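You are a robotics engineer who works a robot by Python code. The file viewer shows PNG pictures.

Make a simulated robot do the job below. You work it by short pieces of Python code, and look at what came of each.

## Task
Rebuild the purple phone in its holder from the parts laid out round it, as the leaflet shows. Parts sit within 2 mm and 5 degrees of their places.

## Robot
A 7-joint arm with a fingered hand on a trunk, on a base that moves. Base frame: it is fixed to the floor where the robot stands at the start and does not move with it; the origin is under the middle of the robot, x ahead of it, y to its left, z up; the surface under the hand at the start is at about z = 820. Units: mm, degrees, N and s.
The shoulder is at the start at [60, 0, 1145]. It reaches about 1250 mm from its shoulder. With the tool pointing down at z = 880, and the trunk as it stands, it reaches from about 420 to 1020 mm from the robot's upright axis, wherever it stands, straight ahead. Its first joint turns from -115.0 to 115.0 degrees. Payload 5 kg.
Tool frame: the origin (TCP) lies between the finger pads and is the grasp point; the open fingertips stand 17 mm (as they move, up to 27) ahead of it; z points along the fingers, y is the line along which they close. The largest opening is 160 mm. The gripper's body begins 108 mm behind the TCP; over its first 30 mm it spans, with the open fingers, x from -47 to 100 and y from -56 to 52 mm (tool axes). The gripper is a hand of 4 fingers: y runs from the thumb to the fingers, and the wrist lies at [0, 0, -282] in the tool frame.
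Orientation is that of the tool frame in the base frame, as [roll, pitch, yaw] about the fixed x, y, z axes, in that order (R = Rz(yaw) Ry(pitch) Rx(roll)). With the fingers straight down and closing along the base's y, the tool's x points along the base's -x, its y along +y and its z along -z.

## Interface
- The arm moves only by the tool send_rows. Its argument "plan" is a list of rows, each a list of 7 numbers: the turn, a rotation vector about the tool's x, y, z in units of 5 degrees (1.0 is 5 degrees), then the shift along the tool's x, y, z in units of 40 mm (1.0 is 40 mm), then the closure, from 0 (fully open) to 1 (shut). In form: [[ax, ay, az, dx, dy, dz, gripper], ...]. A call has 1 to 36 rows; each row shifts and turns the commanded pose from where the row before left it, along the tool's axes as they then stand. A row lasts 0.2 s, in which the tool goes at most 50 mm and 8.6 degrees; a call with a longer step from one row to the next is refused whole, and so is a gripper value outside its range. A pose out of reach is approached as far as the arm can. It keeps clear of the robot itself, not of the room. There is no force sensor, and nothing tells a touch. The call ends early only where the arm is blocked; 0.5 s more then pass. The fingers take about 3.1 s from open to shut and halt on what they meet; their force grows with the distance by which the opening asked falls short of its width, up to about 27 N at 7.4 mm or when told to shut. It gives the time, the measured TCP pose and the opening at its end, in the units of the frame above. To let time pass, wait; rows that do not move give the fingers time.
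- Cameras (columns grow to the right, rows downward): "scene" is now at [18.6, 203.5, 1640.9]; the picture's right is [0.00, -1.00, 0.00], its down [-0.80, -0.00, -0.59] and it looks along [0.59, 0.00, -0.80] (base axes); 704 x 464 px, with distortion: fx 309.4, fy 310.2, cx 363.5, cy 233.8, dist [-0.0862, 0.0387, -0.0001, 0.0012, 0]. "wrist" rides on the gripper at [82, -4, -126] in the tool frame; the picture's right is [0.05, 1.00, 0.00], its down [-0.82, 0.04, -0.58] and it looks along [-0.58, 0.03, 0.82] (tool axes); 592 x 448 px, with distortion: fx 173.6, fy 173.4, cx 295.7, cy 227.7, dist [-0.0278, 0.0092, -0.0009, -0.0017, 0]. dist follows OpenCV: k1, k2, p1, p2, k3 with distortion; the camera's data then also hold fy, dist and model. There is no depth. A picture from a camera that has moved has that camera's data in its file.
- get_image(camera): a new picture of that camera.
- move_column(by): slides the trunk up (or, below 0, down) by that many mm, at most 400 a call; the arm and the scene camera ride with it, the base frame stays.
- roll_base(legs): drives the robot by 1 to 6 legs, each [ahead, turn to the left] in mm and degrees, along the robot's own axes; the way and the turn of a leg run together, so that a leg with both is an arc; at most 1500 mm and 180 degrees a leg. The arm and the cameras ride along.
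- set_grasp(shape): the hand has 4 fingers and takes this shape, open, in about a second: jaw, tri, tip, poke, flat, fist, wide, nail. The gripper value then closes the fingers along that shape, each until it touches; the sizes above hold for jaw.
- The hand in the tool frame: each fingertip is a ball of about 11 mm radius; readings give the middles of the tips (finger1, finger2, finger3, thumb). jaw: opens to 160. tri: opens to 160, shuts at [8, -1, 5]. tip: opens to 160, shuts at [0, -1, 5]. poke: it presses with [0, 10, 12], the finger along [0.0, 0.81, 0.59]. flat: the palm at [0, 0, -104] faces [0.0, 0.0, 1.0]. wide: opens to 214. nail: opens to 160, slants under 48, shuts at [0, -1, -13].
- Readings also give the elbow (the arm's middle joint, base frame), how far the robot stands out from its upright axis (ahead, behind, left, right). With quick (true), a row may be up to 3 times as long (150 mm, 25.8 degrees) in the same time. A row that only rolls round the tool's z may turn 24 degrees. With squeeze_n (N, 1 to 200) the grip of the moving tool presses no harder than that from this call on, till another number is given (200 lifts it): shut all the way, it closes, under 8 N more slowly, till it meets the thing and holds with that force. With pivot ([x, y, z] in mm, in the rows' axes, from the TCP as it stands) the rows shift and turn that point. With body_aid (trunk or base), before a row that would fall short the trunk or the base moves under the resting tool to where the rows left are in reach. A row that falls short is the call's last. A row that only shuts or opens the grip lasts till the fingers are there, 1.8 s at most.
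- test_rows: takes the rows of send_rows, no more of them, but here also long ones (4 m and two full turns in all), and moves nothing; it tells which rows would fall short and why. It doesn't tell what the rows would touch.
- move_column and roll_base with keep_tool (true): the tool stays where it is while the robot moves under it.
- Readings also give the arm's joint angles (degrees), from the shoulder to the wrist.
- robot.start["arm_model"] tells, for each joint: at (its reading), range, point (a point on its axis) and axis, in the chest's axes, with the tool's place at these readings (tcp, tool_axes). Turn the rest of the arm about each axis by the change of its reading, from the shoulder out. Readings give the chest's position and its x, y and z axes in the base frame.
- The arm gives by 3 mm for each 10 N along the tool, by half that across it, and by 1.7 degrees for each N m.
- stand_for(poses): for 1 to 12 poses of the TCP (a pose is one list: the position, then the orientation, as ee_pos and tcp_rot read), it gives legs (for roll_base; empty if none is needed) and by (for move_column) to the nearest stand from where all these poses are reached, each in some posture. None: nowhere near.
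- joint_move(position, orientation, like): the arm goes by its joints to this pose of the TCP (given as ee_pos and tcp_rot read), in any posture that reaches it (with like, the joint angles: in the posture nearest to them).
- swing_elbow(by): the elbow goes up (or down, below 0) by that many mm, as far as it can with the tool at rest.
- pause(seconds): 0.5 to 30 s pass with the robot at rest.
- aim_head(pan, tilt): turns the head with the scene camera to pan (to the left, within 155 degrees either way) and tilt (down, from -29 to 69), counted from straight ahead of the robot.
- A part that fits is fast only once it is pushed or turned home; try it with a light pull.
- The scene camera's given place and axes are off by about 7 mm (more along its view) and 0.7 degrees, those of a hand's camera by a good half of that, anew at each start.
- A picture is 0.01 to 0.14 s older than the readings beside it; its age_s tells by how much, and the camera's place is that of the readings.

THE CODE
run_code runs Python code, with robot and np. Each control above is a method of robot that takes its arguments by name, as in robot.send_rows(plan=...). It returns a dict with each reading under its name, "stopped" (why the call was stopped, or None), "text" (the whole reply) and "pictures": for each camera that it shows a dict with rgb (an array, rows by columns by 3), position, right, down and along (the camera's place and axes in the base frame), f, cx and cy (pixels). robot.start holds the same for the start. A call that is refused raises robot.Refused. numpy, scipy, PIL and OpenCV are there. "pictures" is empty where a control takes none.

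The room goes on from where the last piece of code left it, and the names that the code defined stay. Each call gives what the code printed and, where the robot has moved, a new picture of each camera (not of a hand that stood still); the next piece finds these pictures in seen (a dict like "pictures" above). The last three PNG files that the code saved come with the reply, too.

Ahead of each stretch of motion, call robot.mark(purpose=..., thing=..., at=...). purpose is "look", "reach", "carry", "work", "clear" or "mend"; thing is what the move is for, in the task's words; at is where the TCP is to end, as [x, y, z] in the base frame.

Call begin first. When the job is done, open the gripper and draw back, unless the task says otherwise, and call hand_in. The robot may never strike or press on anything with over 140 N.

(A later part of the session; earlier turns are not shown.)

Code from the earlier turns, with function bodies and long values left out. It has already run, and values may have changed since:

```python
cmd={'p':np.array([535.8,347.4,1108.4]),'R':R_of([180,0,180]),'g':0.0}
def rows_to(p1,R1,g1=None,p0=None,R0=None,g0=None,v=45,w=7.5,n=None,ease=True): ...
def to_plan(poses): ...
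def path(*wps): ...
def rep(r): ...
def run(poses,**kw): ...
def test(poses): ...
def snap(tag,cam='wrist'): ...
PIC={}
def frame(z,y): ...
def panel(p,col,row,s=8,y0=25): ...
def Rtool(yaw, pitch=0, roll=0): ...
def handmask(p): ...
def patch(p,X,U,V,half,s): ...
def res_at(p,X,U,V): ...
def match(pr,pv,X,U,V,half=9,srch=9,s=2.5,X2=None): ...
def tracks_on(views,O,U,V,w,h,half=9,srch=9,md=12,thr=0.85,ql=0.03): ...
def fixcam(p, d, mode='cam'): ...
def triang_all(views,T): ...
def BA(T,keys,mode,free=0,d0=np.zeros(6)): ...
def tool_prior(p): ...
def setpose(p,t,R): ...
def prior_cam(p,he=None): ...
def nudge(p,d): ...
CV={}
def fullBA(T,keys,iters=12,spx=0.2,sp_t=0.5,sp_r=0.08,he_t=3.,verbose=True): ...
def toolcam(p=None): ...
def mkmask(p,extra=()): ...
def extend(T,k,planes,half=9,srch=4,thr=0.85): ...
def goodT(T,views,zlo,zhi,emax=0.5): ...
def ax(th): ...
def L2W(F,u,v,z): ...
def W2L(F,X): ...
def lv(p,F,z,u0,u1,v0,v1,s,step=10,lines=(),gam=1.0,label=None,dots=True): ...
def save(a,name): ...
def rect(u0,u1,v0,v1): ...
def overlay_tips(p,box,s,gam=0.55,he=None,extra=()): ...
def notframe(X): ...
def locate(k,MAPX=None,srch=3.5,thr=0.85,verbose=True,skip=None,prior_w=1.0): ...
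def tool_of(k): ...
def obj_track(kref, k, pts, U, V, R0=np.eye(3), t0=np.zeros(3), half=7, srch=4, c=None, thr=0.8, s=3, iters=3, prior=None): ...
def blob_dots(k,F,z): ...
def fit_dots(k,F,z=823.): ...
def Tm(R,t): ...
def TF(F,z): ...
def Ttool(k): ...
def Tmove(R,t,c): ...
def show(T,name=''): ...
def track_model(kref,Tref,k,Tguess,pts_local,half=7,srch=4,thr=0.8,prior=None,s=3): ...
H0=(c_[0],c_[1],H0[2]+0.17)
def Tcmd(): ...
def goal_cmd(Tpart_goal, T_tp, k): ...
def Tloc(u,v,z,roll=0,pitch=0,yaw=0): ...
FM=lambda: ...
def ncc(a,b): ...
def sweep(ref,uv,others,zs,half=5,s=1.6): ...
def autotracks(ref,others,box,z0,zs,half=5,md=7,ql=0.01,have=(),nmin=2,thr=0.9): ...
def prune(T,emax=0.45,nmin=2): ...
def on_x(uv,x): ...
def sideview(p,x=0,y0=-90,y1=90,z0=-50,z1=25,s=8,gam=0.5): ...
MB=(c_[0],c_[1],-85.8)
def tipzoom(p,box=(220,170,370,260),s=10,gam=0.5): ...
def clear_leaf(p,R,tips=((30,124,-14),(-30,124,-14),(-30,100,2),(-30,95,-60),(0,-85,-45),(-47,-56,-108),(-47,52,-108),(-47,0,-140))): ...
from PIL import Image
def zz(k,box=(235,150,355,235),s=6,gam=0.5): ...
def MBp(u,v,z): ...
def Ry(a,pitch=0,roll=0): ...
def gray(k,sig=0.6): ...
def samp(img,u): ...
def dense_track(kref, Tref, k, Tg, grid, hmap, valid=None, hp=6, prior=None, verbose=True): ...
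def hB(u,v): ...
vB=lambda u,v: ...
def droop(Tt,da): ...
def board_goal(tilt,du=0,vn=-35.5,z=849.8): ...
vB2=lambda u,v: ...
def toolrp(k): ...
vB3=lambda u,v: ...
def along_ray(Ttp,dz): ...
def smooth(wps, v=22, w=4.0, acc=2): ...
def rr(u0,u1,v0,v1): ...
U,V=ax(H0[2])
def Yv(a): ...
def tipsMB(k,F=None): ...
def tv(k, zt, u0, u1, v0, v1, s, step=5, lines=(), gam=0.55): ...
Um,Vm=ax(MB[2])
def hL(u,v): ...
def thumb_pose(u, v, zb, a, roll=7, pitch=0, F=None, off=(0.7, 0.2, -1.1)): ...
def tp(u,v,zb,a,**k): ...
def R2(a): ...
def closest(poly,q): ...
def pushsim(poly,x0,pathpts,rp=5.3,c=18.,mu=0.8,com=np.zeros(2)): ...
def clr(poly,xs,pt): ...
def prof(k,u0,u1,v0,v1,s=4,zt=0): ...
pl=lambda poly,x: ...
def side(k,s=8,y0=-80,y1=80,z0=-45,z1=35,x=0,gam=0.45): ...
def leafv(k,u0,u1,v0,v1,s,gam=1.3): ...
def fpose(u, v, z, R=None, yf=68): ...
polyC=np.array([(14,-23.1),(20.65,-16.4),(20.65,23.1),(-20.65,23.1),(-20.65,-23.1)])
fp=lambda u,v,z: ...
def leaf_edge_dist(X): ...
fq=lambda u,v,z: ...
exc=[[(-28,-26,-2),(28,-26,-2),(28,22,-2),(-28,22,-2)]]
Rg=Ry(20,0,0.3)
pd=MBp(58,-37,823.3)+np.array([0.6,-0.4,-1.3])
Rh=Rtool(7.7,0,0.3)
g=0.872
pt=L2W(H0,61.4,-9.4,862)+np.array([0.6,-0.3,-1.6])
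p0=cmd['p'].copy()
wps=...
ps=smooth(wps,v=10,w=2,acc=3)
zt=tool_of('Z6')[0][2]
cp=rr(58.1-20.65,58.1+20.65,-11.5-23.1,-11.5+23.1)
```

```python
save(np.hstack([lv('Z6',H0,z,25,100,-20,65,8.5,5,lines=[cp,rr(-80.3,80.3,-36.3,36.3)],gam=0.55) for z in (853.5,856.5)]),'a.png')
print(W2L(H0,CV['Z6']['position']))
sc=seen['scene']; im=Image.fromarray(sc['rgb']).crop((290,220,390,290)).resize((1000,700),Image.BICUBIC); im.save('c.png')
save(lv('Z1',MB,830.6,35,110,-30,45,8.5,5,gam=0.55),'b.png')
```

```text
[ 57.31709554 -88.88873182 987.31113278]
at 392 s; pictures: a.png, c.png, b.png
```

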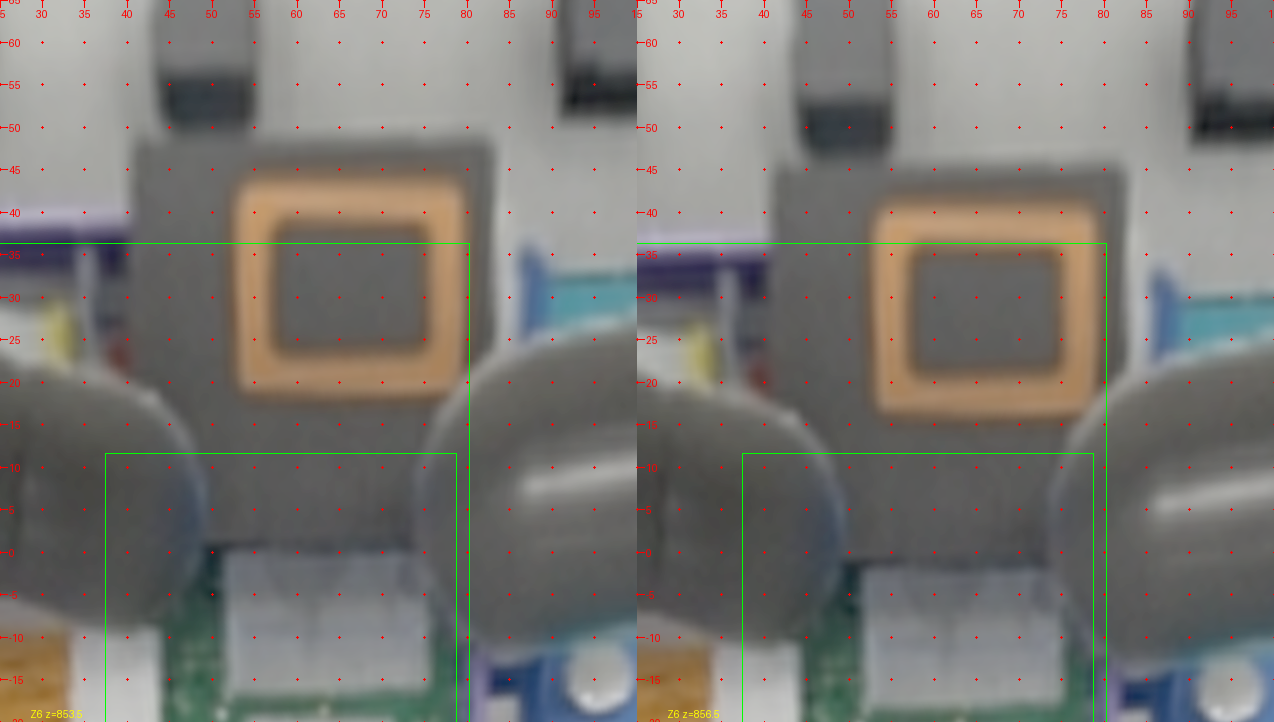

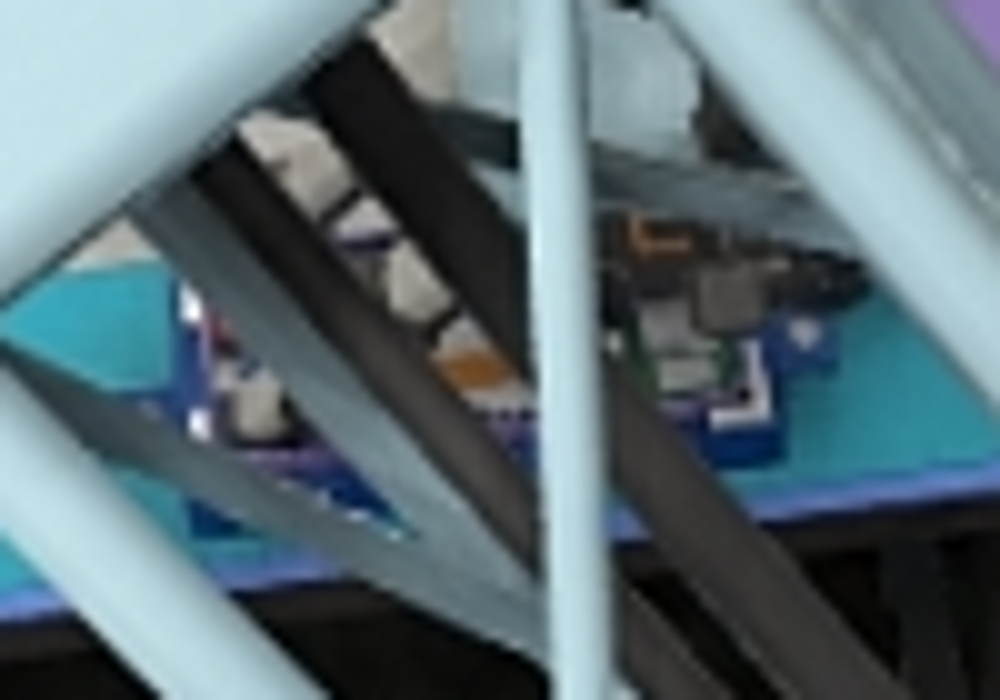

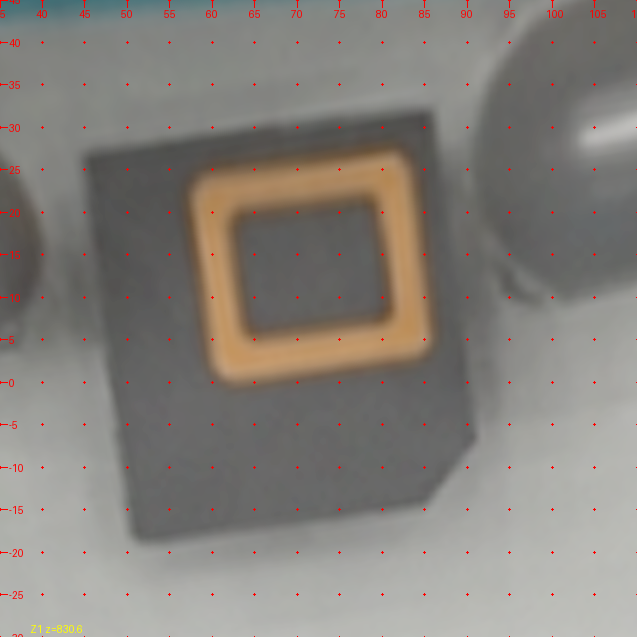

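```python
Rh=Rtool(7.7,0,-0.8)
p0=cmd['p'].copy(); p1=p0+V*31.6+U*0.3; p1[2]=853.6
robot.mark(purpose='mend',thing='coil plate (take it off the cameras)',at=[float(x) for x in p1])
run(smooth([(p0+V*8+[0,0,3],cmd['R'],0.78),(p1+[0,0,9]-V*3,Rh,0.725),(p1+[0,0,6],Rh,0.725)],v=7),squeeze_n=30)
snap('Z7'); mkmask(PIC['Z7'],extra=[[(-28,-26,4),(28,-26,4),(28,22,4),(-28,22,4)]]); locate('Z7'); toolrp('Z7'); print(PIC['Z7']['fingertips'],W2L(H0,tool_of('Z7')[0]))
save(np.hstack([lv(k,H0,856.5,25,100,-20,65,8.5,5,lines=[cp,rr(-80.3,80.3,-36.3,36.3)],gam=0.55) for k in ('Z6','Z7')]),'a.png')
```

```text
t 393.8 pos [564.5, 221.6, 859.8] rot [-179.5, 0.0, -172.4] err [-1.   1.5  0.2] [ 0.3  0.  -0.1] open 46.0 stopped None
Z7 n 15 med 0.5 corr [-0.04 -0.05  0.05  0.64 -0.63  0.67] sd [0.3  0.23 0.23] tcp [565.23 220.82 860.82] vs cmd [-0.26  0.75  1.22] [ 0.18  0.05 -0.09]
Z7 true tcp [565.23 220.82 860.82] y-axis slope -0.62 x-axis slope 0.02
[[29.6, 123.8, -14.3], [1.0, 32.2, -11.4], [-30.3, 124.7, -15.2], [0.1, -33.8, -14.1]] [ 61.30593925  22.60140244 860.81830594]
at 394 s; pictures: scene, wrist, a.png
```

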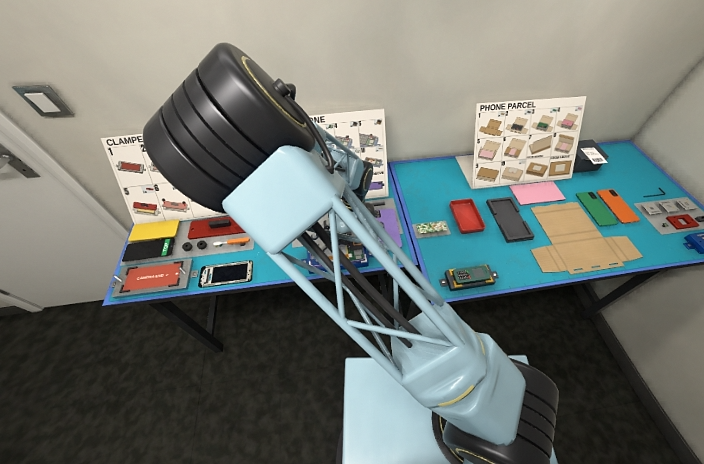

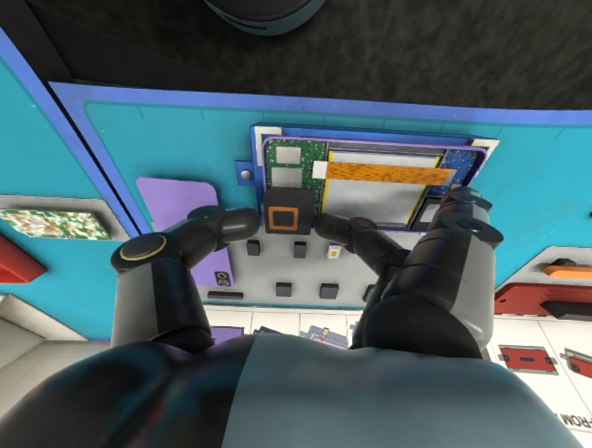

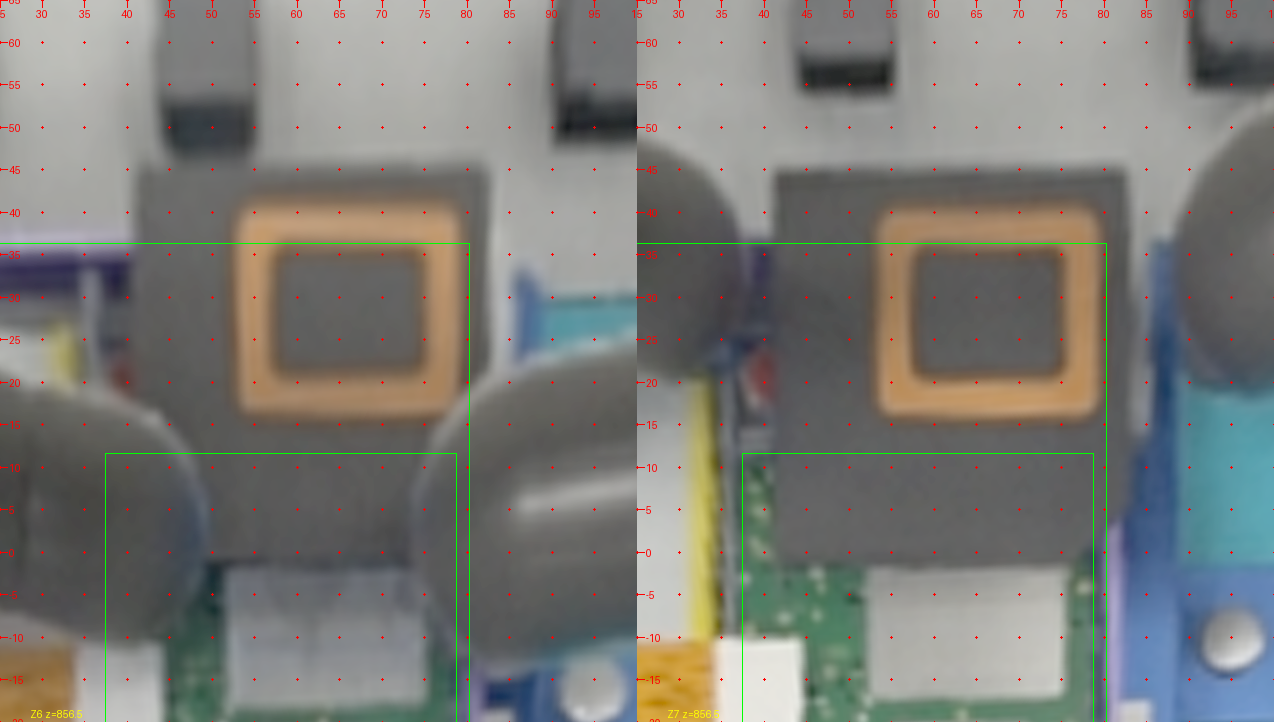

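```python
p1=cmd['p']+U*(-1.4)+V*(-0.7); p1[2]=853.6
run(path(dict(p=p1,v=2),dict(n=1)))
snap('Z8'); mkmask(PIC['Z8'],extra=exc); locate('Z8'); toolrp('Z8'); print(PIC['Z8']['fingertips'],W2L(H0,tool_of('Z8')[0]))
run([(p1,cmd['R'],1.0)],squeeze_n=1.0)
snap('Z9'); mkmask(PIC['Z9'],extra=exc); locate('Z9'); toolrp('Z9'); print(PIC['Z9']['fingertips'],W2L(H0,tool_of('Z9')[0]))
save(np.hstack([tv(k,-1.8,-35,40,-35,35,9) for k in ('Z8','Z9')]),'b.png')
```

```text
t 395.1 pos [565.2, 222.8, 855.0] rot [-179.5, 0.0, -172.4] err [0.6 1.4 1.4] [ 0.3  0.  -0.1] open 46.0 stopped None
Z8 n 19 med 0.51 corr [-0.11  0.11 -0.04 -0.23  0.76  0.05] sd [0.31 0.19 0.2 ] tcp [564.09 223.08 855.54] vs cmd [-0.5   1.73  1.94] [ 0.15  0.16 -0.09]
Z8 true tcp [564.09 223.08 855.54] y-axis slope -0.63 x-axis slope 0.14
[[29.6, 123.8, -14.3], [1.0, 32.2, -11.4], [-30.3, 124.7, -15.2], [0.1, -33.8, -14.1]] [ 58.89617452  21.80865657 855.5406085 ]
t 396.4 pos [565.0, 222.9, 855.5] rot [-179.5, 0.0, -172.4] err [0.4 1.5 1.9] [ 0.3  0.  -0.1] open 28.5 stopped None
Z9 n 14 med 0.61 corr [-0.05  0.14  0.01  0.07  0.52 -0.11] sd [0.37 0.3  0.22] tcp [564.17 223.13 855.85] vs cmd [-0.43  1.78  2.25] [ 0.23  0.19 -0.04]
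Z9 true tcp [564.17 223.13 855.85] y-axis slope -0.55 x-axis slope 0.16
[[29.9, 121.7, -12.4], [0.2, 22.7, -12.8], [-29.7, 122.9, -13.0], [0.8, -29.2, -14.3]] [ 58.86208518  21.88582753 855.84885923]
at 396 s; pictures: scene, wrist, b.png
```

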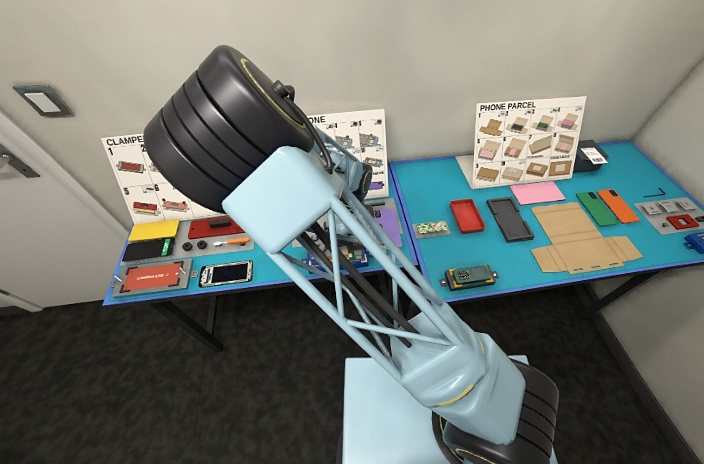

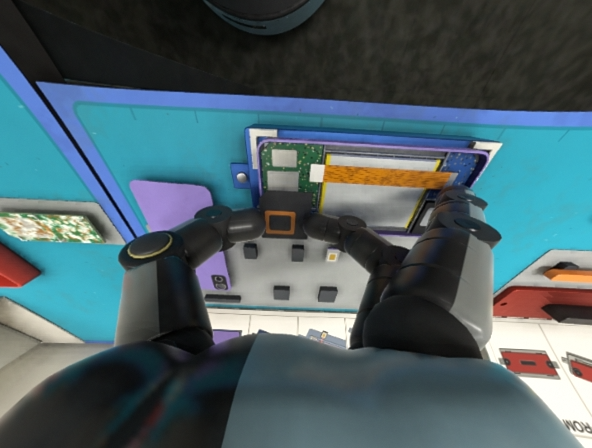

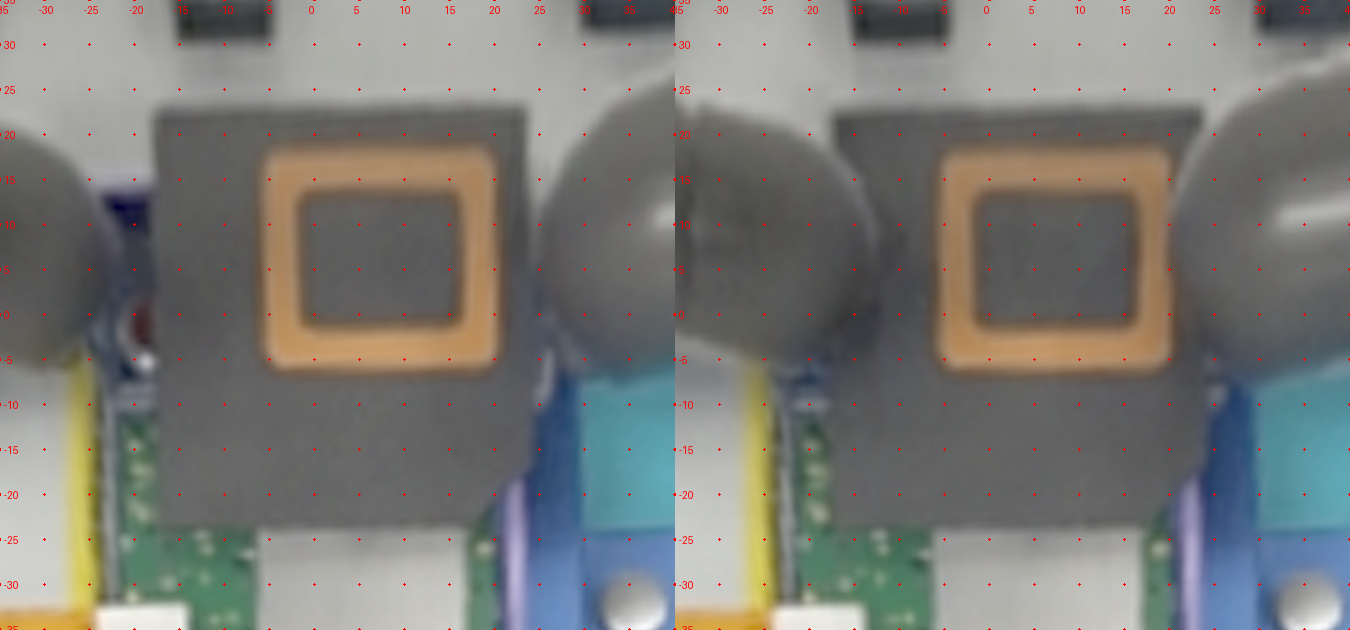

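```python
p0=cmd['p'].copy(); R=Rtool(7.9,0,0.0); p1=p0+U*(-4.1)+V*(-33.0)+[0,0,1.5]
robot.mark(purpose='carry',thing='coil plate',at=[float(x) for x in p1])
r=run(smooth([(p0+[0,0,1.8]+U*(-1)+V*(-2),R,1.0),(p1,R,1.0)],v=5),squeeze_n=1.0)
snap('Z10'); mkmask(PIC['Z10'],extra=exc); locate('Z10'); toolrp('Z10'); print(PIC['Z10']['fingertips'],W2L(H0,tool_of('Z10')[0]))
save(np.hstack([tv(k,-1.8,-35,40,-35,35,9) for k in ('Z9','Z10')]),'b.png')
zt=tool_of('Z10')[0][2]
save(np.hstack([lv('Z10',H0,z,20,95,-50,45,8.5,5,lines=[cp,rr(-80.3,80.3,-36.3,36.3)],gam=0.6) for z in (853.5,zt+1.2)]),'a.png')
```

```text
t 398.6 pos [531.2, 221.6, 855.0] rot [-179.9, 0.1, -172.4] err [-0.1  1.  -0.1] [-0.1 -0.1 -0.3] open 26.1 stopped None
Z10 n 25 med 0.36 corr [ 0.08 -0.02 -0.04  0.15  0.37 -0.1 ] sd [0.24 0.23 0.23] tcp [531.05 222.1  856.17] vs cmd [-0.3   1.5   1.07] [ 0.02 -0.14 -0.32]
Z10 true tcp [531.05 222.1  856.17] y-axis slope 0.00 x-axis slope -0.14
[[29.9, 121.7, -12.4], [-0.4, 21.1, -11.6], [-29.9, 116.5, -7.3], [0.8, -29.2, -14.3]] [ 55.05911468 -11.03039766 856.16719738]
at 399 s; pictures: scene, wrist, b.png, a.png
```

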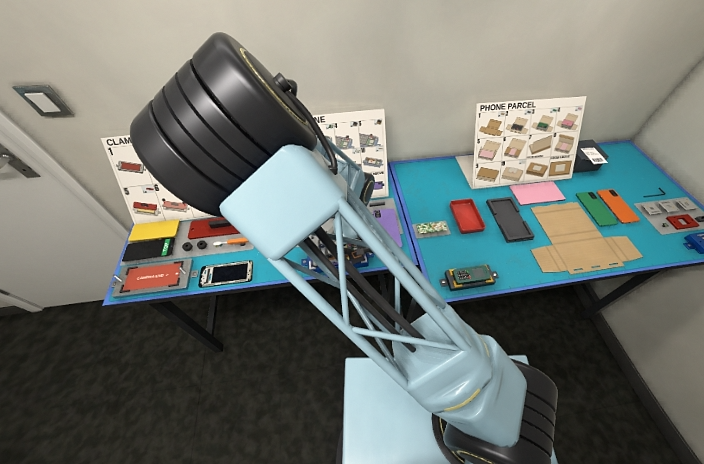

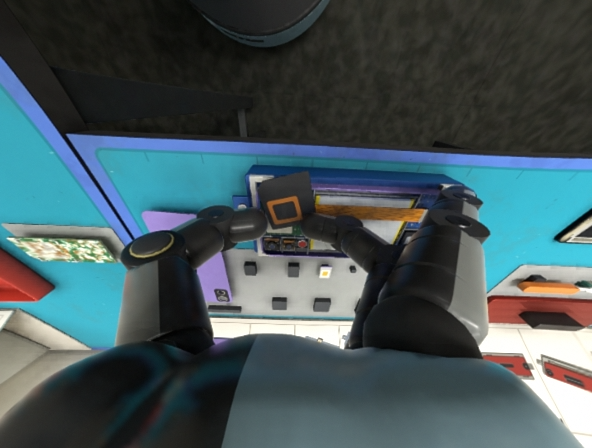

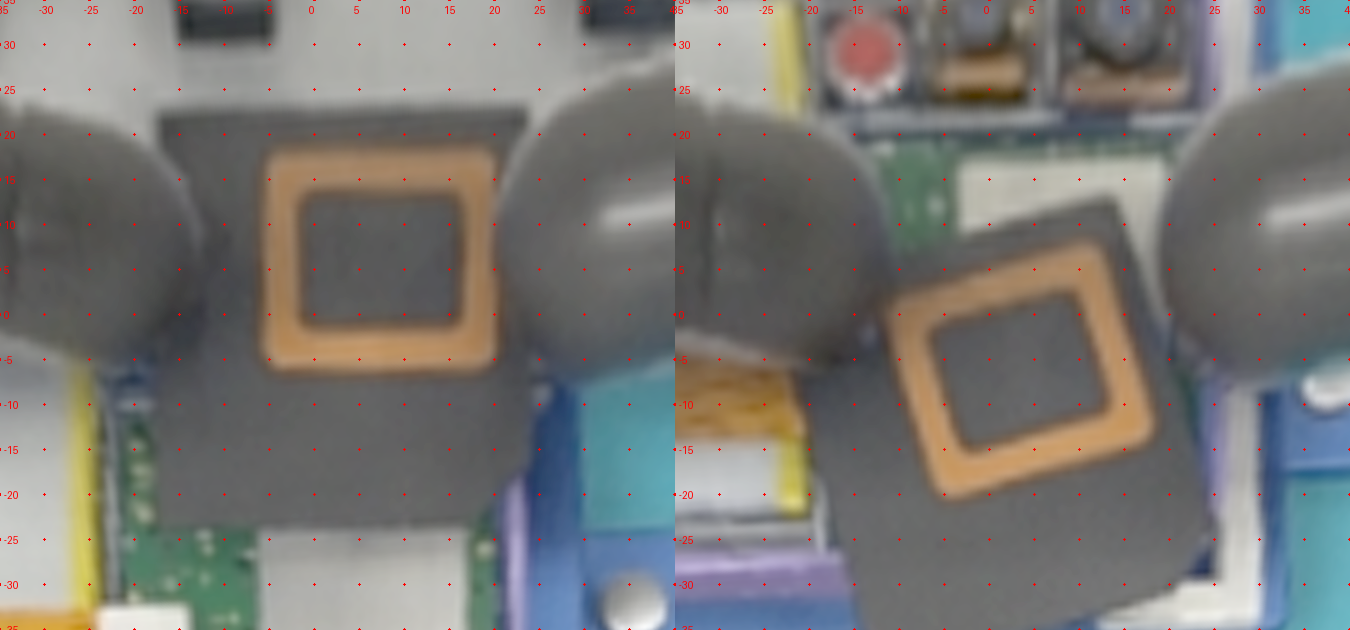

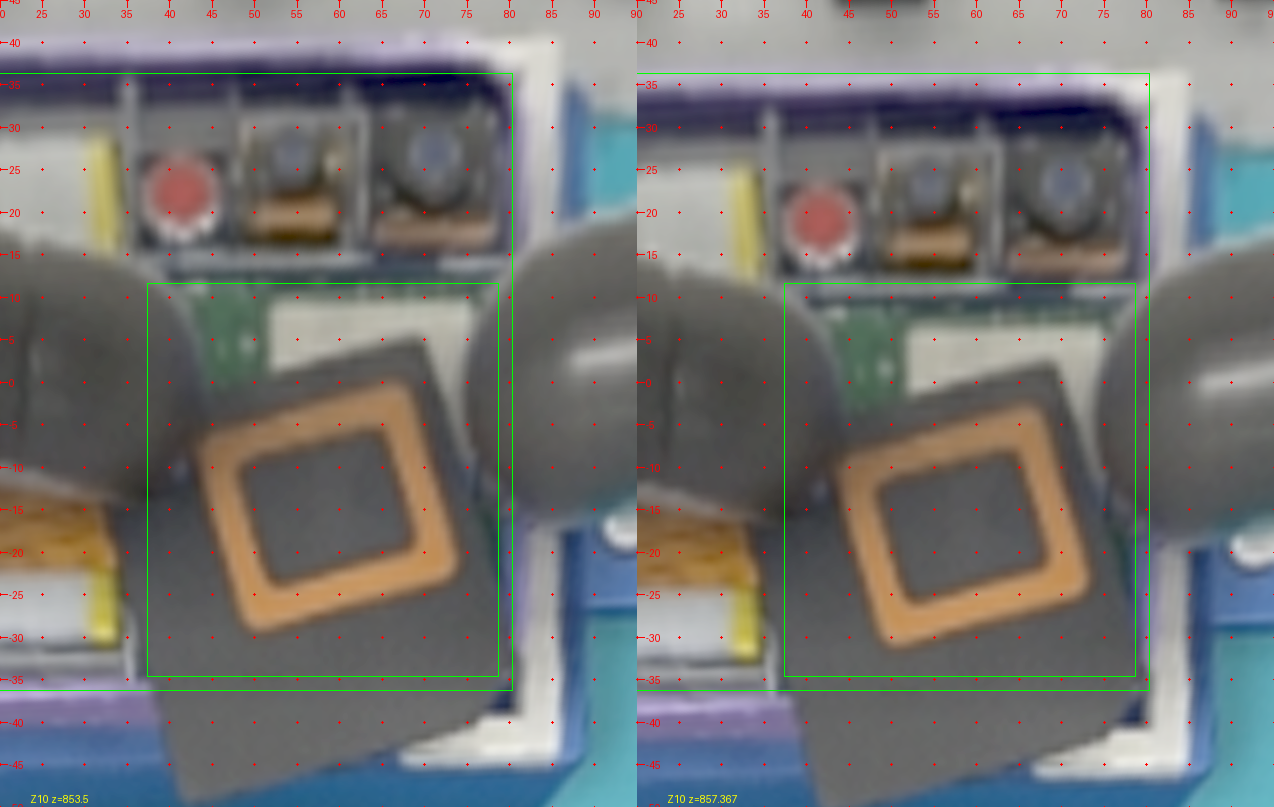

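```python
save(lv('Z10',H0,854.6,15,100,-60,20,11,5,lines=[cp,pl(polyC,np.array([55.9,-22.3,14.9]))],gam=0.6),'a.png')
x0=np.array([55.9,-22.3,14.9]); res=[]
for u0 in (42,43,44,46,48):
    for du in (0,-1,-2,-3,-4,-5):
        o=[]
        for c_,mu in ((12,0.4),(17,0.8)):
            xs=pushsim(polyC,x0,[(u0,-58),(u0,-55.5+(u0-42)*0.27),(u0+du,-45.5)],rp=6.5,c=c_,mu=mu); o.append(xs[-1].round(1))
        res.append((u0,du,o))
for r_ in res: print(r_)
```

```text
(42, 0, [array([ 57.7, -16.6,  -1.8]), array([ 59.5, -13.7,   7.2])])
(42, -1, [array([ 57.7, -16.7,  -2.2]), array([ 59.1, -14.1,   5.8])])
(42, -2, [array([ 57.7, -16.8,  -2.5]), array([ 58.7, -14.5,   4.5])])
(42, -3, [array([ 57.7, -16.9,  -2.7]), array([ 58.3, -15. ,   3.3])])
(42, -4, [array([ 57.7, -17. ,  -2.7]), array([ 57.8, -15.4,   2. ])])
(42, -5, [array([ 57.7, -17. ,  -2.6]), array([ 57.3, -15.8,   0.7])])
(43, 0, [array([ 57.6, -16.5,  -1.5]), array([ 59.5, -13.8,   7.3])])
(43, -1, [array([ 57.6, -16.6,  -2. ]), array([ 59.1, -14.2,   6. ])])
(43, -2, [array([ 57.5, -16.8,  -2.5]), array([ 58.6, -14.6,   4.7])])
(43, -3, [array([ 57.5, -16.9,  -2.9]), array([ 58.2, -15. ,   3.4])])
(43, -4, [array([ 57.4, -17.1,  -3.3]), array([ 57.8, -15.4,   2.1])])
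(43, -5, [array([ 57.3, -17.3,  -3.8]), array([ 57.3, -15.8,   0.8])])
(44, 0, [array([ 57.6, -16.2,  -0.5]), array([ 59.3, -13.8,   7.7])])
(44, -1, [array([ 57.6, -16.4,  -1.1]), array([ 58.9, -14.2,   6.3])])
(44, -2, [array([ 57.6, -16.5,  -1.7]), array([ 58.5, -14.5,   5. ])])
(44, -3, [array([ 57.5, -16.7,  -2.1]), array([ 58. , -14.9,   3.7])])
(44, -4, [array([ 57.5, -16.8,  -2.6]), array([ 57.6, -15.3,   2.4])])
(44, -5, [array([ 57.3, -17.1,  -3.3]), array([ 57.2, -15.7,   1.1])])
(46, 0, [array([ 57.6, -15.7,   1.7]), array([ 58.8, -13.8,   8.7])])
(46, -1, [array([ 57.6, -15.9,   1. ]), array([ 58.4, -14.2,   7.3])])
(46, -2, [array([ 57.6, -16. ,   0.4]), array([ 58. , -14.5,   5.9])])
(46, -3, [array([ 57.5, -16.2,  -0.3]), array([ 57.7, -14.9,   4.5])])
(46, -4, [array([ 57.4, -16.4,  -1. ]), array([ 57.3, -15.2,   3.1])])
(46, -5, [array([ 57.3, -16.6,  -2. ]), array([ 56.8, -15.6,   1.7])])
(48, 0, [array([ 57.5, -15.3,   4.3]), array([ 58.2, -13.9,   9.7])])
(48, -1, [array([ 57.5, -15.4,   3.5]), array([ 57.9, -14.2,   8.2])])
(48, -2, [array([ 57.5, -15.5,   2.7]), array([ 57.6, -14.5,   6.8])])
(48, -3, [array([ 57.5, -15.7,   1.8]), array([ 57.2, -14.8,   5.3])])
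(48, -4, [array([ 57.3, -15.9,   0.6]), array([ 56.9, -15.1,   3.9])])
(48, -5, [array([ 57.1, -16.3,  -0.8]), array([ 56.5, -15.5,   2.4])])
at 399 s; pictures: a.png
```

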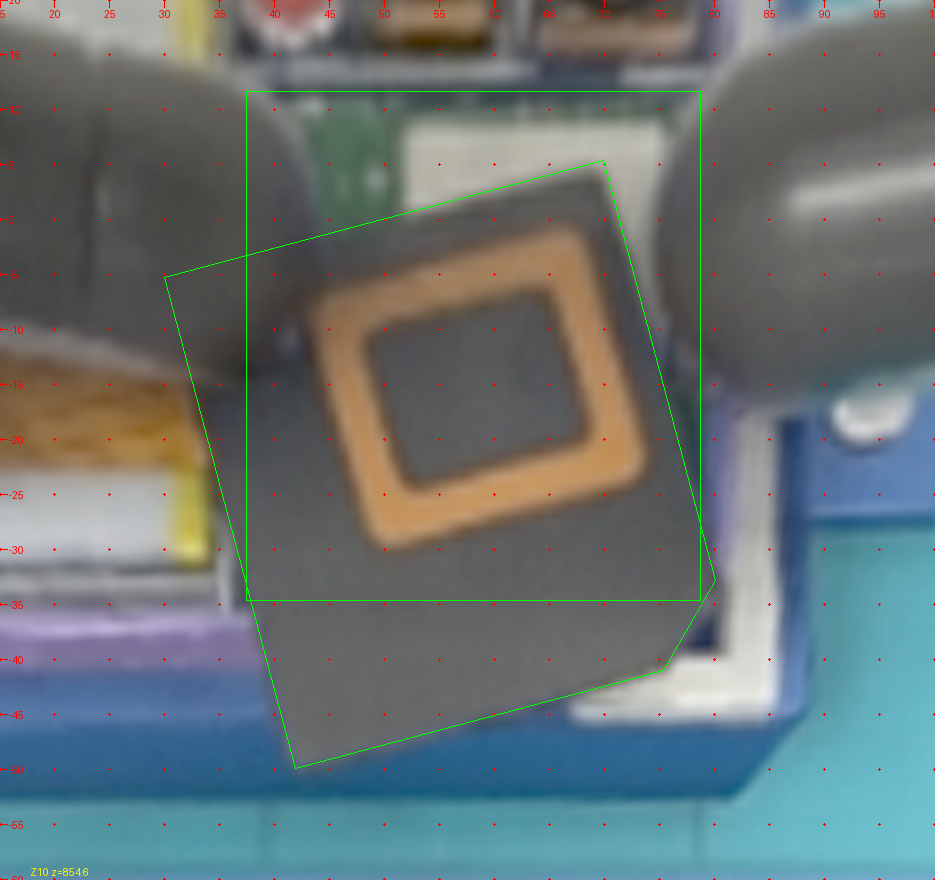

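```python
pc=cmd['p'].copy(); t10=np.array([55.06,-11.03,856.17]); R=Rtool(8.6,0,0.3); g=0.98
cq=lambda u,v,z: pc+U*(u-t10[0])+V*(v-t10[1])+[0,0,z-t10[2]]
robot.mark(purpose='mend',thing='coil plate (push it into its place)',at=[float(x) for x in cq(54.5,-46,852.8)])
ps=smooth([(cq(55,-13,862),R,0.86),(cq(56,-40,864),R,0.95),(cq(56.5,-61,860),R,g),(cq(56.5,-62,853.2),R,g)],v=9)
run(ps,squeeze_n=30)
snap('Z11'); mkmask(PIC['Z11'],extra=[[(-10,-26,0),(-10,22,0),(-65,22,0),(-65,-26,0)]]); locate('Z11'); toolrp('Z11'); print(PIC['Z11']['fingertips'],W2L(H0,tool_of('Z11')[0]))
save(lv('Z11',H0,854.6,15,100,-70,20,10,5,lines=[cp,pl(polyC,np.array([55.9,-22.3,14.9]))],gam=0.6),'a.png')
```

```text
t 401.8 pos [481.1, 212.3, 852.9] rot [179.6, 0.3, -171.3] err [-0.   0.5  0.8] [ 0.1 -0.3  0.1] open 3.2 stopped None
Z11 n 22 med 0.27 corr [-0.04  0.    0.07  0.95  0.57 -1.18] sd [0.31 0.28 0.3 ] tcp [481.86 213.1  852.7 ] vs cmd [0.73 1.34 0.57] [ 0.11 -0.17  0.2 ]
Z11 true tcp [481.86 213.1  852.7 ] y-axis slope 0.38 x-axis slope -0.19
[[29.9, 124.8, -14.9], [-0.1, 12.3, -11.9], [-29.6, 123.3, -14.8], [-0.1, -14.8, -14.2]] [ 56.80567181 -61.00305214 852.69767137]
at 402 s; pictures: scene, wrist, a.png
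```

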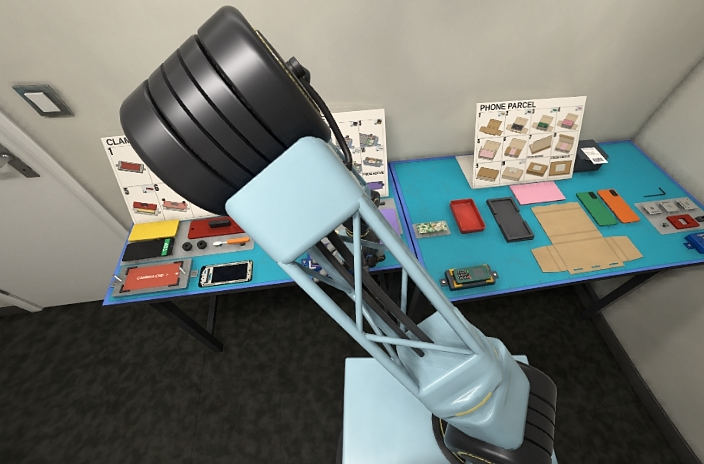

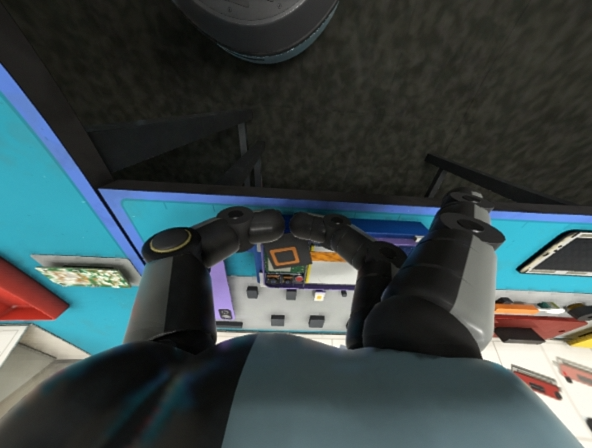

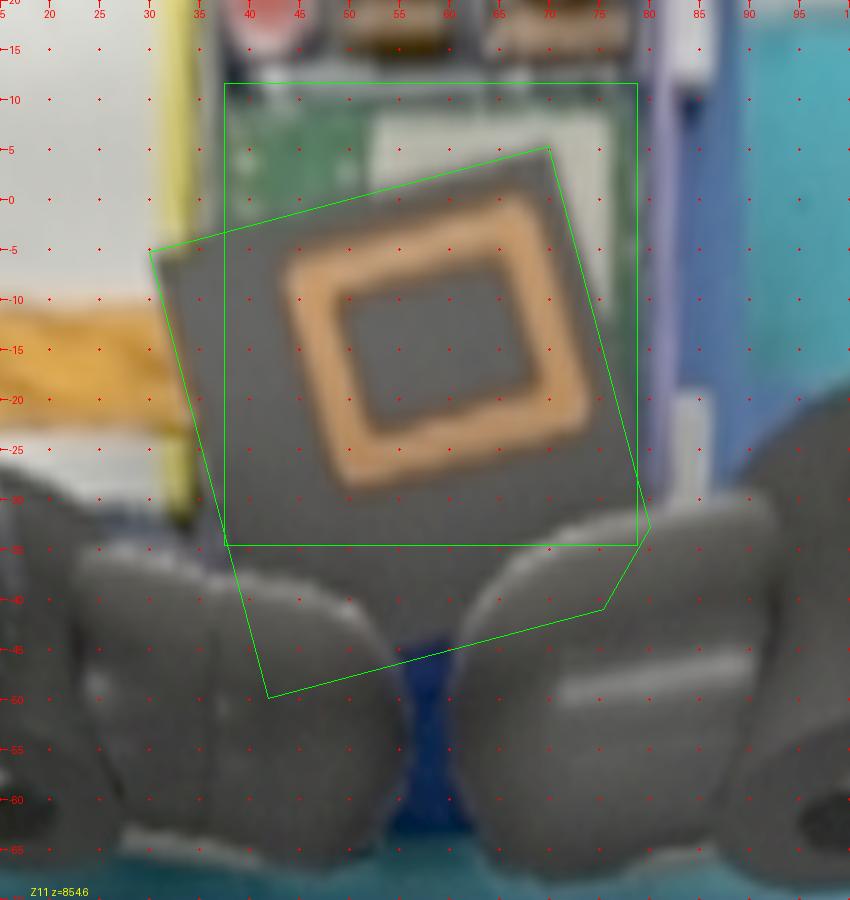

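```python
pc=cmd['p'].copy(); t10=np.array([56.8,-61.0,852.7]); R=cmd['R']; g=cmd['g']
run(path(dict(p=cq(56.8,-56,852.7),v=3),dict(p=cq(55,-46.3,852.7),v=2),dict(n=1)))
exp_=[[(-5,-28,0),(-5,22,0),(-56,22,0),(-56,-28,0)]]
snap('Z12'); mkmask(PIC['Z12'],extra=exp_); locate('Z12'); toolrp('Z12'); print(PIC['Z12']['fingertips'],W2L(H0,tool_of('Z12')[0]))
save(lv('Z12',H0,854.3,15,100,-60,30,10,5,lines=[cp,rr(-80.3,80.3,-36.3,36.3)],gam=0.6),'a.png')
```

```text
t 403.9 pos [491.8, 217.8, 852.5] rot [179.6, 0.0, -171.2] err [-3.6  2.1  0.4] [0.1 0.  0.2] open 3.2 stopped None
Z12 n 20 med 0.33 corr [-0.03 -0.07  0.03  0.43  0.03 -0.14] sd [0.34 0.25 0.33] tcp [493.15 217.16 852.84] vs cmd [-2.27  1.48  0.71] [ 0.13 -0.13  0.27]
Z12 true tcp [493.15 217.16 852.84] y-axis slope 0.40 x-axis slope -0.15
[[29.9, 124.8, -14.9], [-0.1, 12.3, -11.9], [-29.6, 124.7, -15.0], [-0.1, -14.8, -14.2]] [ 54.43135284 -49.24591923 852.83659735]
at 404 s; pictures: scene, wrist, a.png
```

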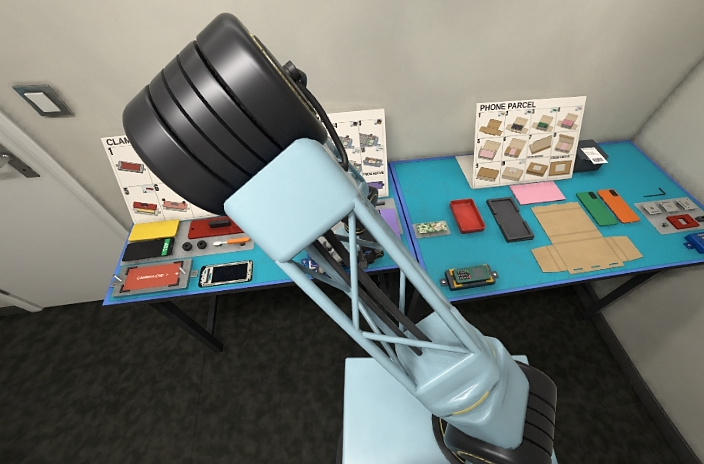

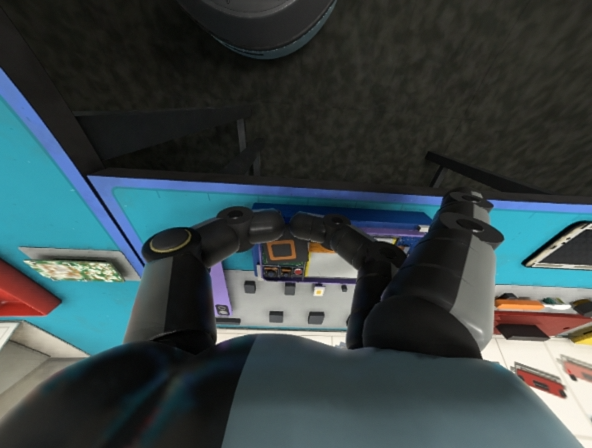

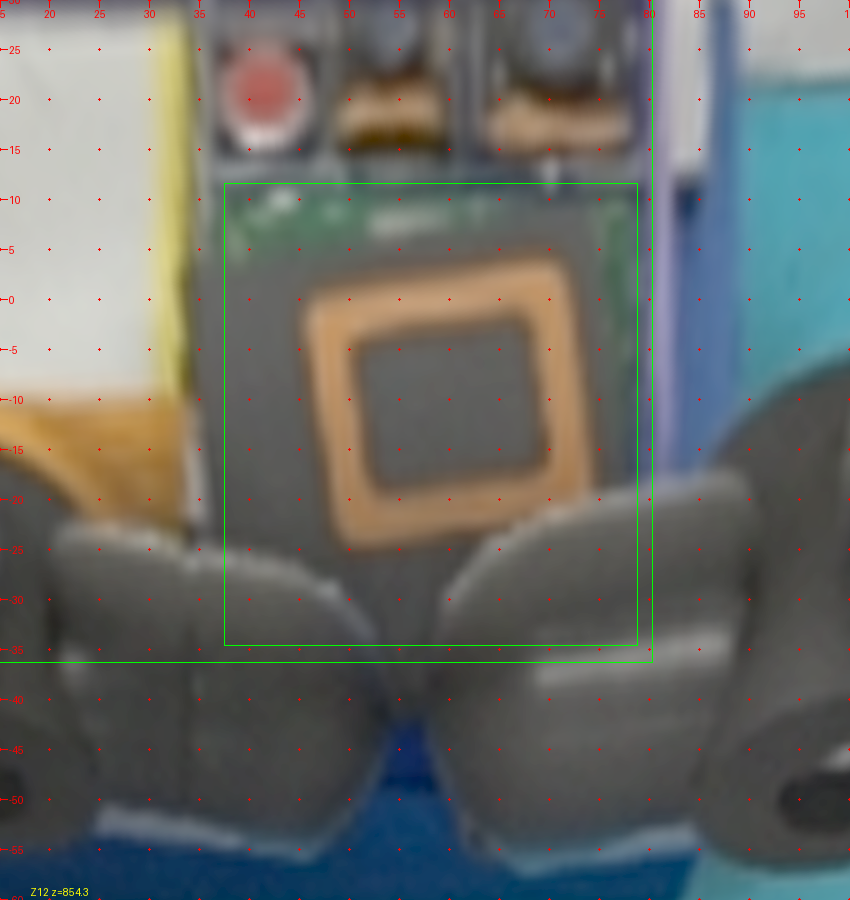

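```python
p1=cmd['p']+V*3.8+U*(-1.2)
run(path(dict(p=p1,v=1.3),dict(n=1)))
snap('Z13'); mkmask(PIC['Z13'],extra=exp_); locate('Z13'); toolrp('Z13'); print(PIC['Z13']['fingertips'],W2L(H0,tool_of('Z13')[0]))
save(lv('Z13',H0,854.3,15,100,-60,30,10,5,lines=[cp,rr(-80.3,80.3,-36.3,36.3)],gam=0.6),'a.png')
```

```text
t 405.7 pos [495.6, 218.0, 853.5] rot [179.6, 0.1, -171.2] err [-3.4  0.6  1.4] [ 0.1 -0.1  0.2] open 3.6 stopped None
Z13 n 22 med 0.44 corr [-0.03  0.01  0.01  0.83 -0.22 -0.33] sd [0.35 0.25 0.3 ] tcp [496.7  218.53 853.41] vs cmd [-2.29  1.11  1.28] [ 0.1  -0.12  0.19]
Z13 true tcp [496.7  218.53 853.41] y-axis slope 0.38 x-axis slope -0.14
[[29.9, 124.8, -14.9], [-0.1, 12.3, -11.9], [-29.6, 124.7, -15.0], [-0.8, -14.9, -14.2]] [ 53.59224497 -45.52808882 853.41118845]
at 406 s; pictures: scene, wrist, a.png
```

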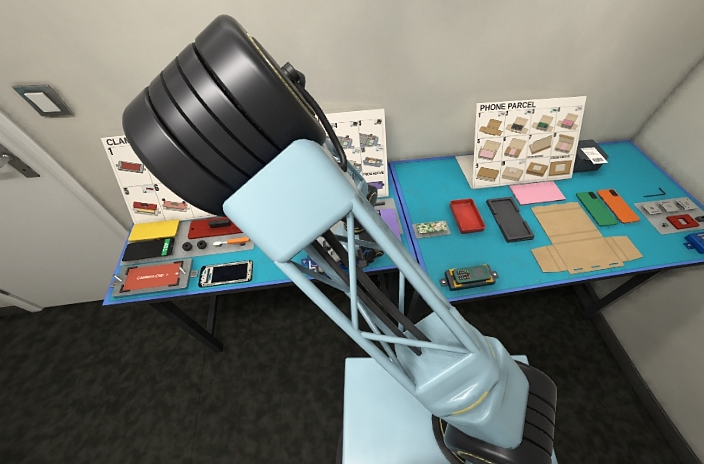

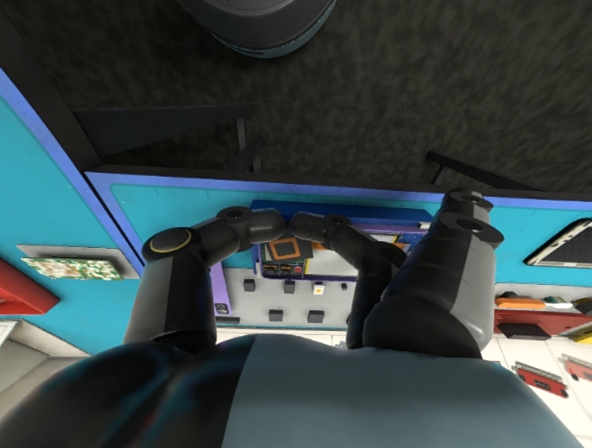

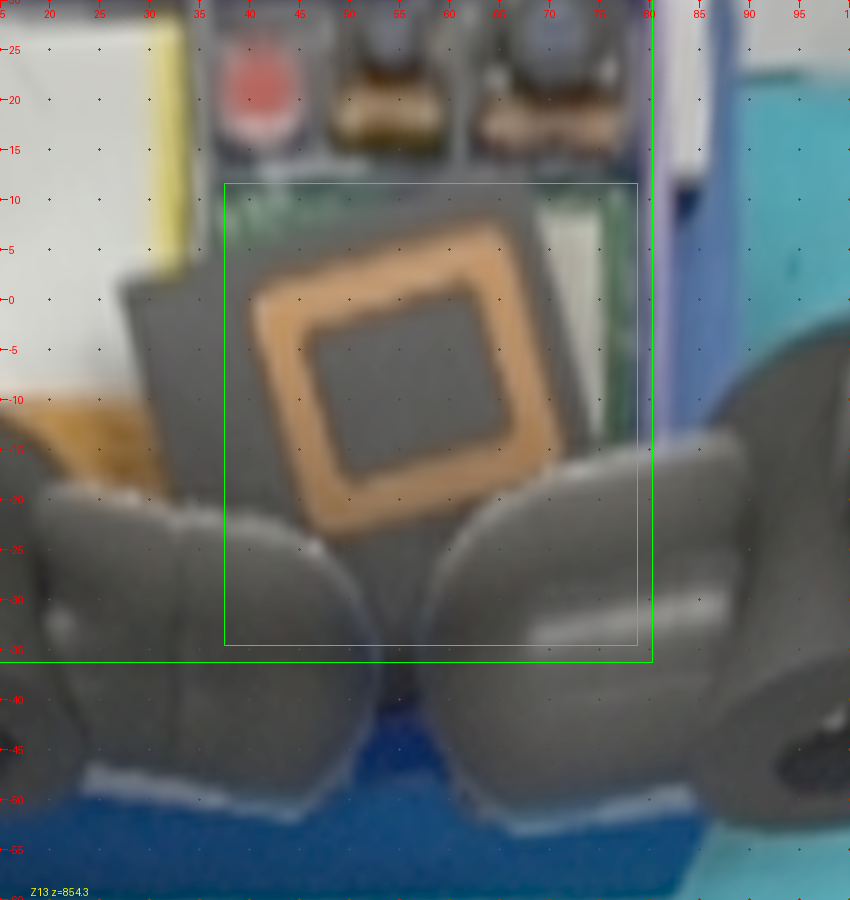

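```python
pc=cmd['p'].copy(); R0=cmd['R']
R=Rtool(16.4,0,-1.7); g=0.70
offH=np.array([0.6,-1.3,-1.2])
def npose(u,v,z,R,yn=25.1): return L2W(H0,u,v,z)-R@np.array([0,yn,0.8])+offH
pA=npose(24.5,-2.8,852.6,R)
robot.mark(purpose='mend',thing='coil plate (push it into its place)',at=[float(x) for x in npose(37.5,-2.8,852.6,R)])
ps=smooth([(pc-V*2+[0,0,5],R0,0.98),(pc+V*4+[0,0,14],R0,0.9),(pA-V*8+[0,0,12],R,0.70),(pA+[0,0,8],R,0.70),(pA+[0,0,4],R,0.70)],v=8)
run(ps)
snap('Z14'); mkmask(PIC['Z14'],extra=[[(-28,-26,4),(38,-26,4),(38,22,4),(-28,22,4)]]); locate('Z14'); toolrp('Z14'); print(PIC['Z14']['fingertips'],tipsMB('Z14',H0),W2L(H0,tool_of('Z14')[0]))
save(lv('Z14',H0,854.3,10,100,-60,30,10,5,lines=[cp,rr(-80.3,80.3,-36.3,36.3)],gam=0.6),'a.png')
```

```text
t 408.3 pos [541.5, 229.0, 857.4] rot [-178.2, 0.1, -163.8] err [-0.9  0.8  0.5] [-0.1 -0.1 -0.2] open 48.9 stopped None
Z14 n 24 med 0.39 corr [ 0.21 -0.08  0.13  1.05  0.06 -1.39] sd [0.37 0.16 0.31] tcp [542.44 229.39 856.67] vs cmd [ 0.02  1.21 -0.28] [ 0.12 -0.15 -0.05]
Z14 true tcp [542.44 229.39 856.67] y-axis slope -1.63 x-axis slope -0.18
[[29.9, 124.8, -14.9], [1.1, 36.2, -11.6], [-29.6, 124.7, -15.0], [0.6, -37.5, -13.8]] [array([-70.3, -45.7, 867.9]), array([ 13.5,  -4.9, 867.2]), array([-78.5,  13.2, 868.2]), array([ 86.3,   5.8, 871.5])] [ 49.50084784   1.30270344 856.66584982]
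at 409 s; pictures: scene, wrist, a.png
```

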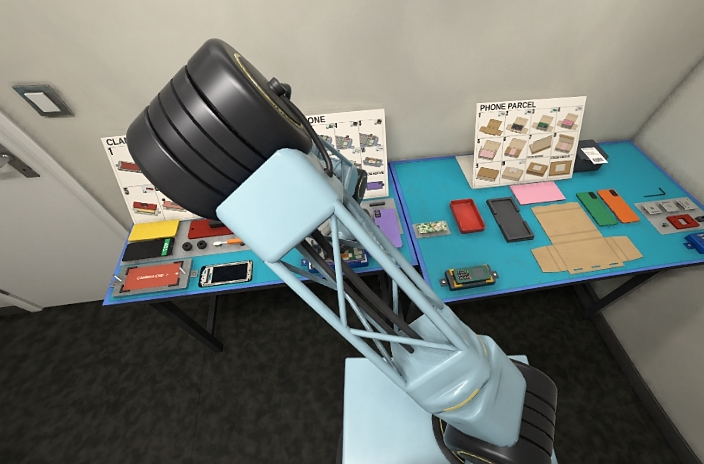

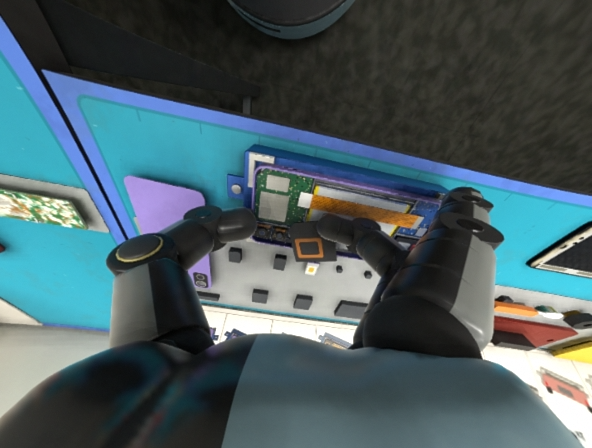

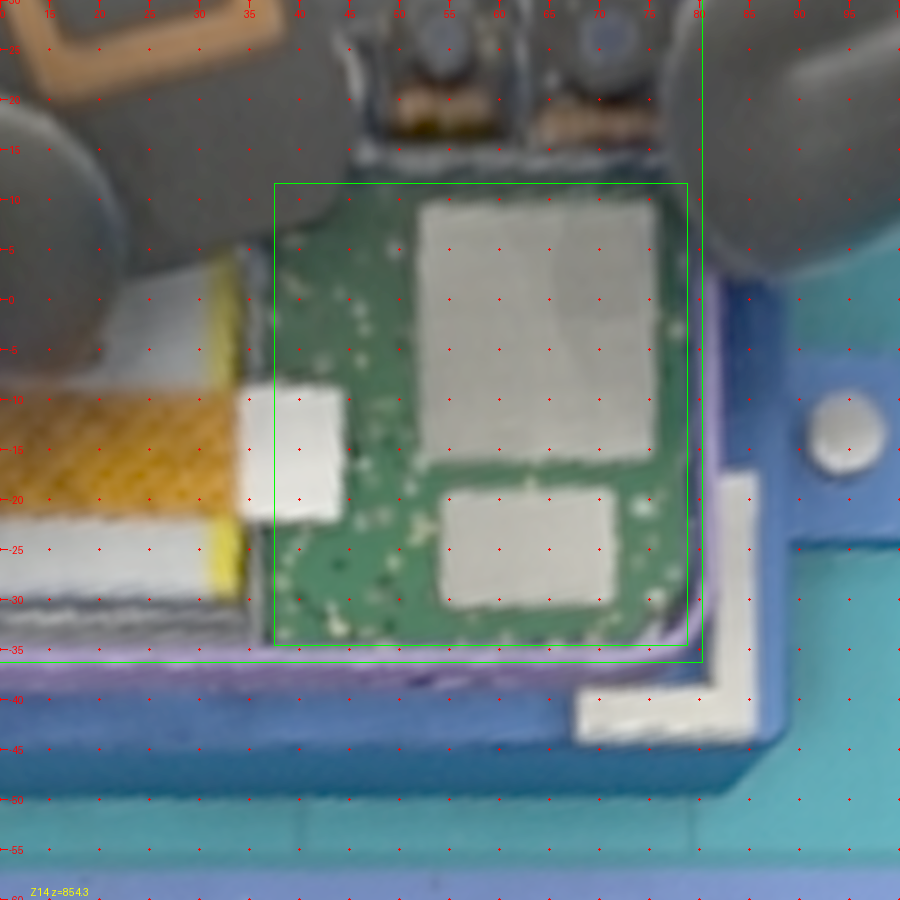

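```python
save(np.hstack([tv(k,-2,-45,45,-15,75,7.5,gam=0.55) for k in ('Z13','Z14')]),'b.png')
save(lv('Z14',H0,857,-20,70,-25,65,10,5,gam=0.55),'a.png')
save(zz('Z14',box=(270,195,360,275),s=11,gam=0.45),'c.png')
```

```text
at 409 s; pictures: b.png, a.png, c.png
```

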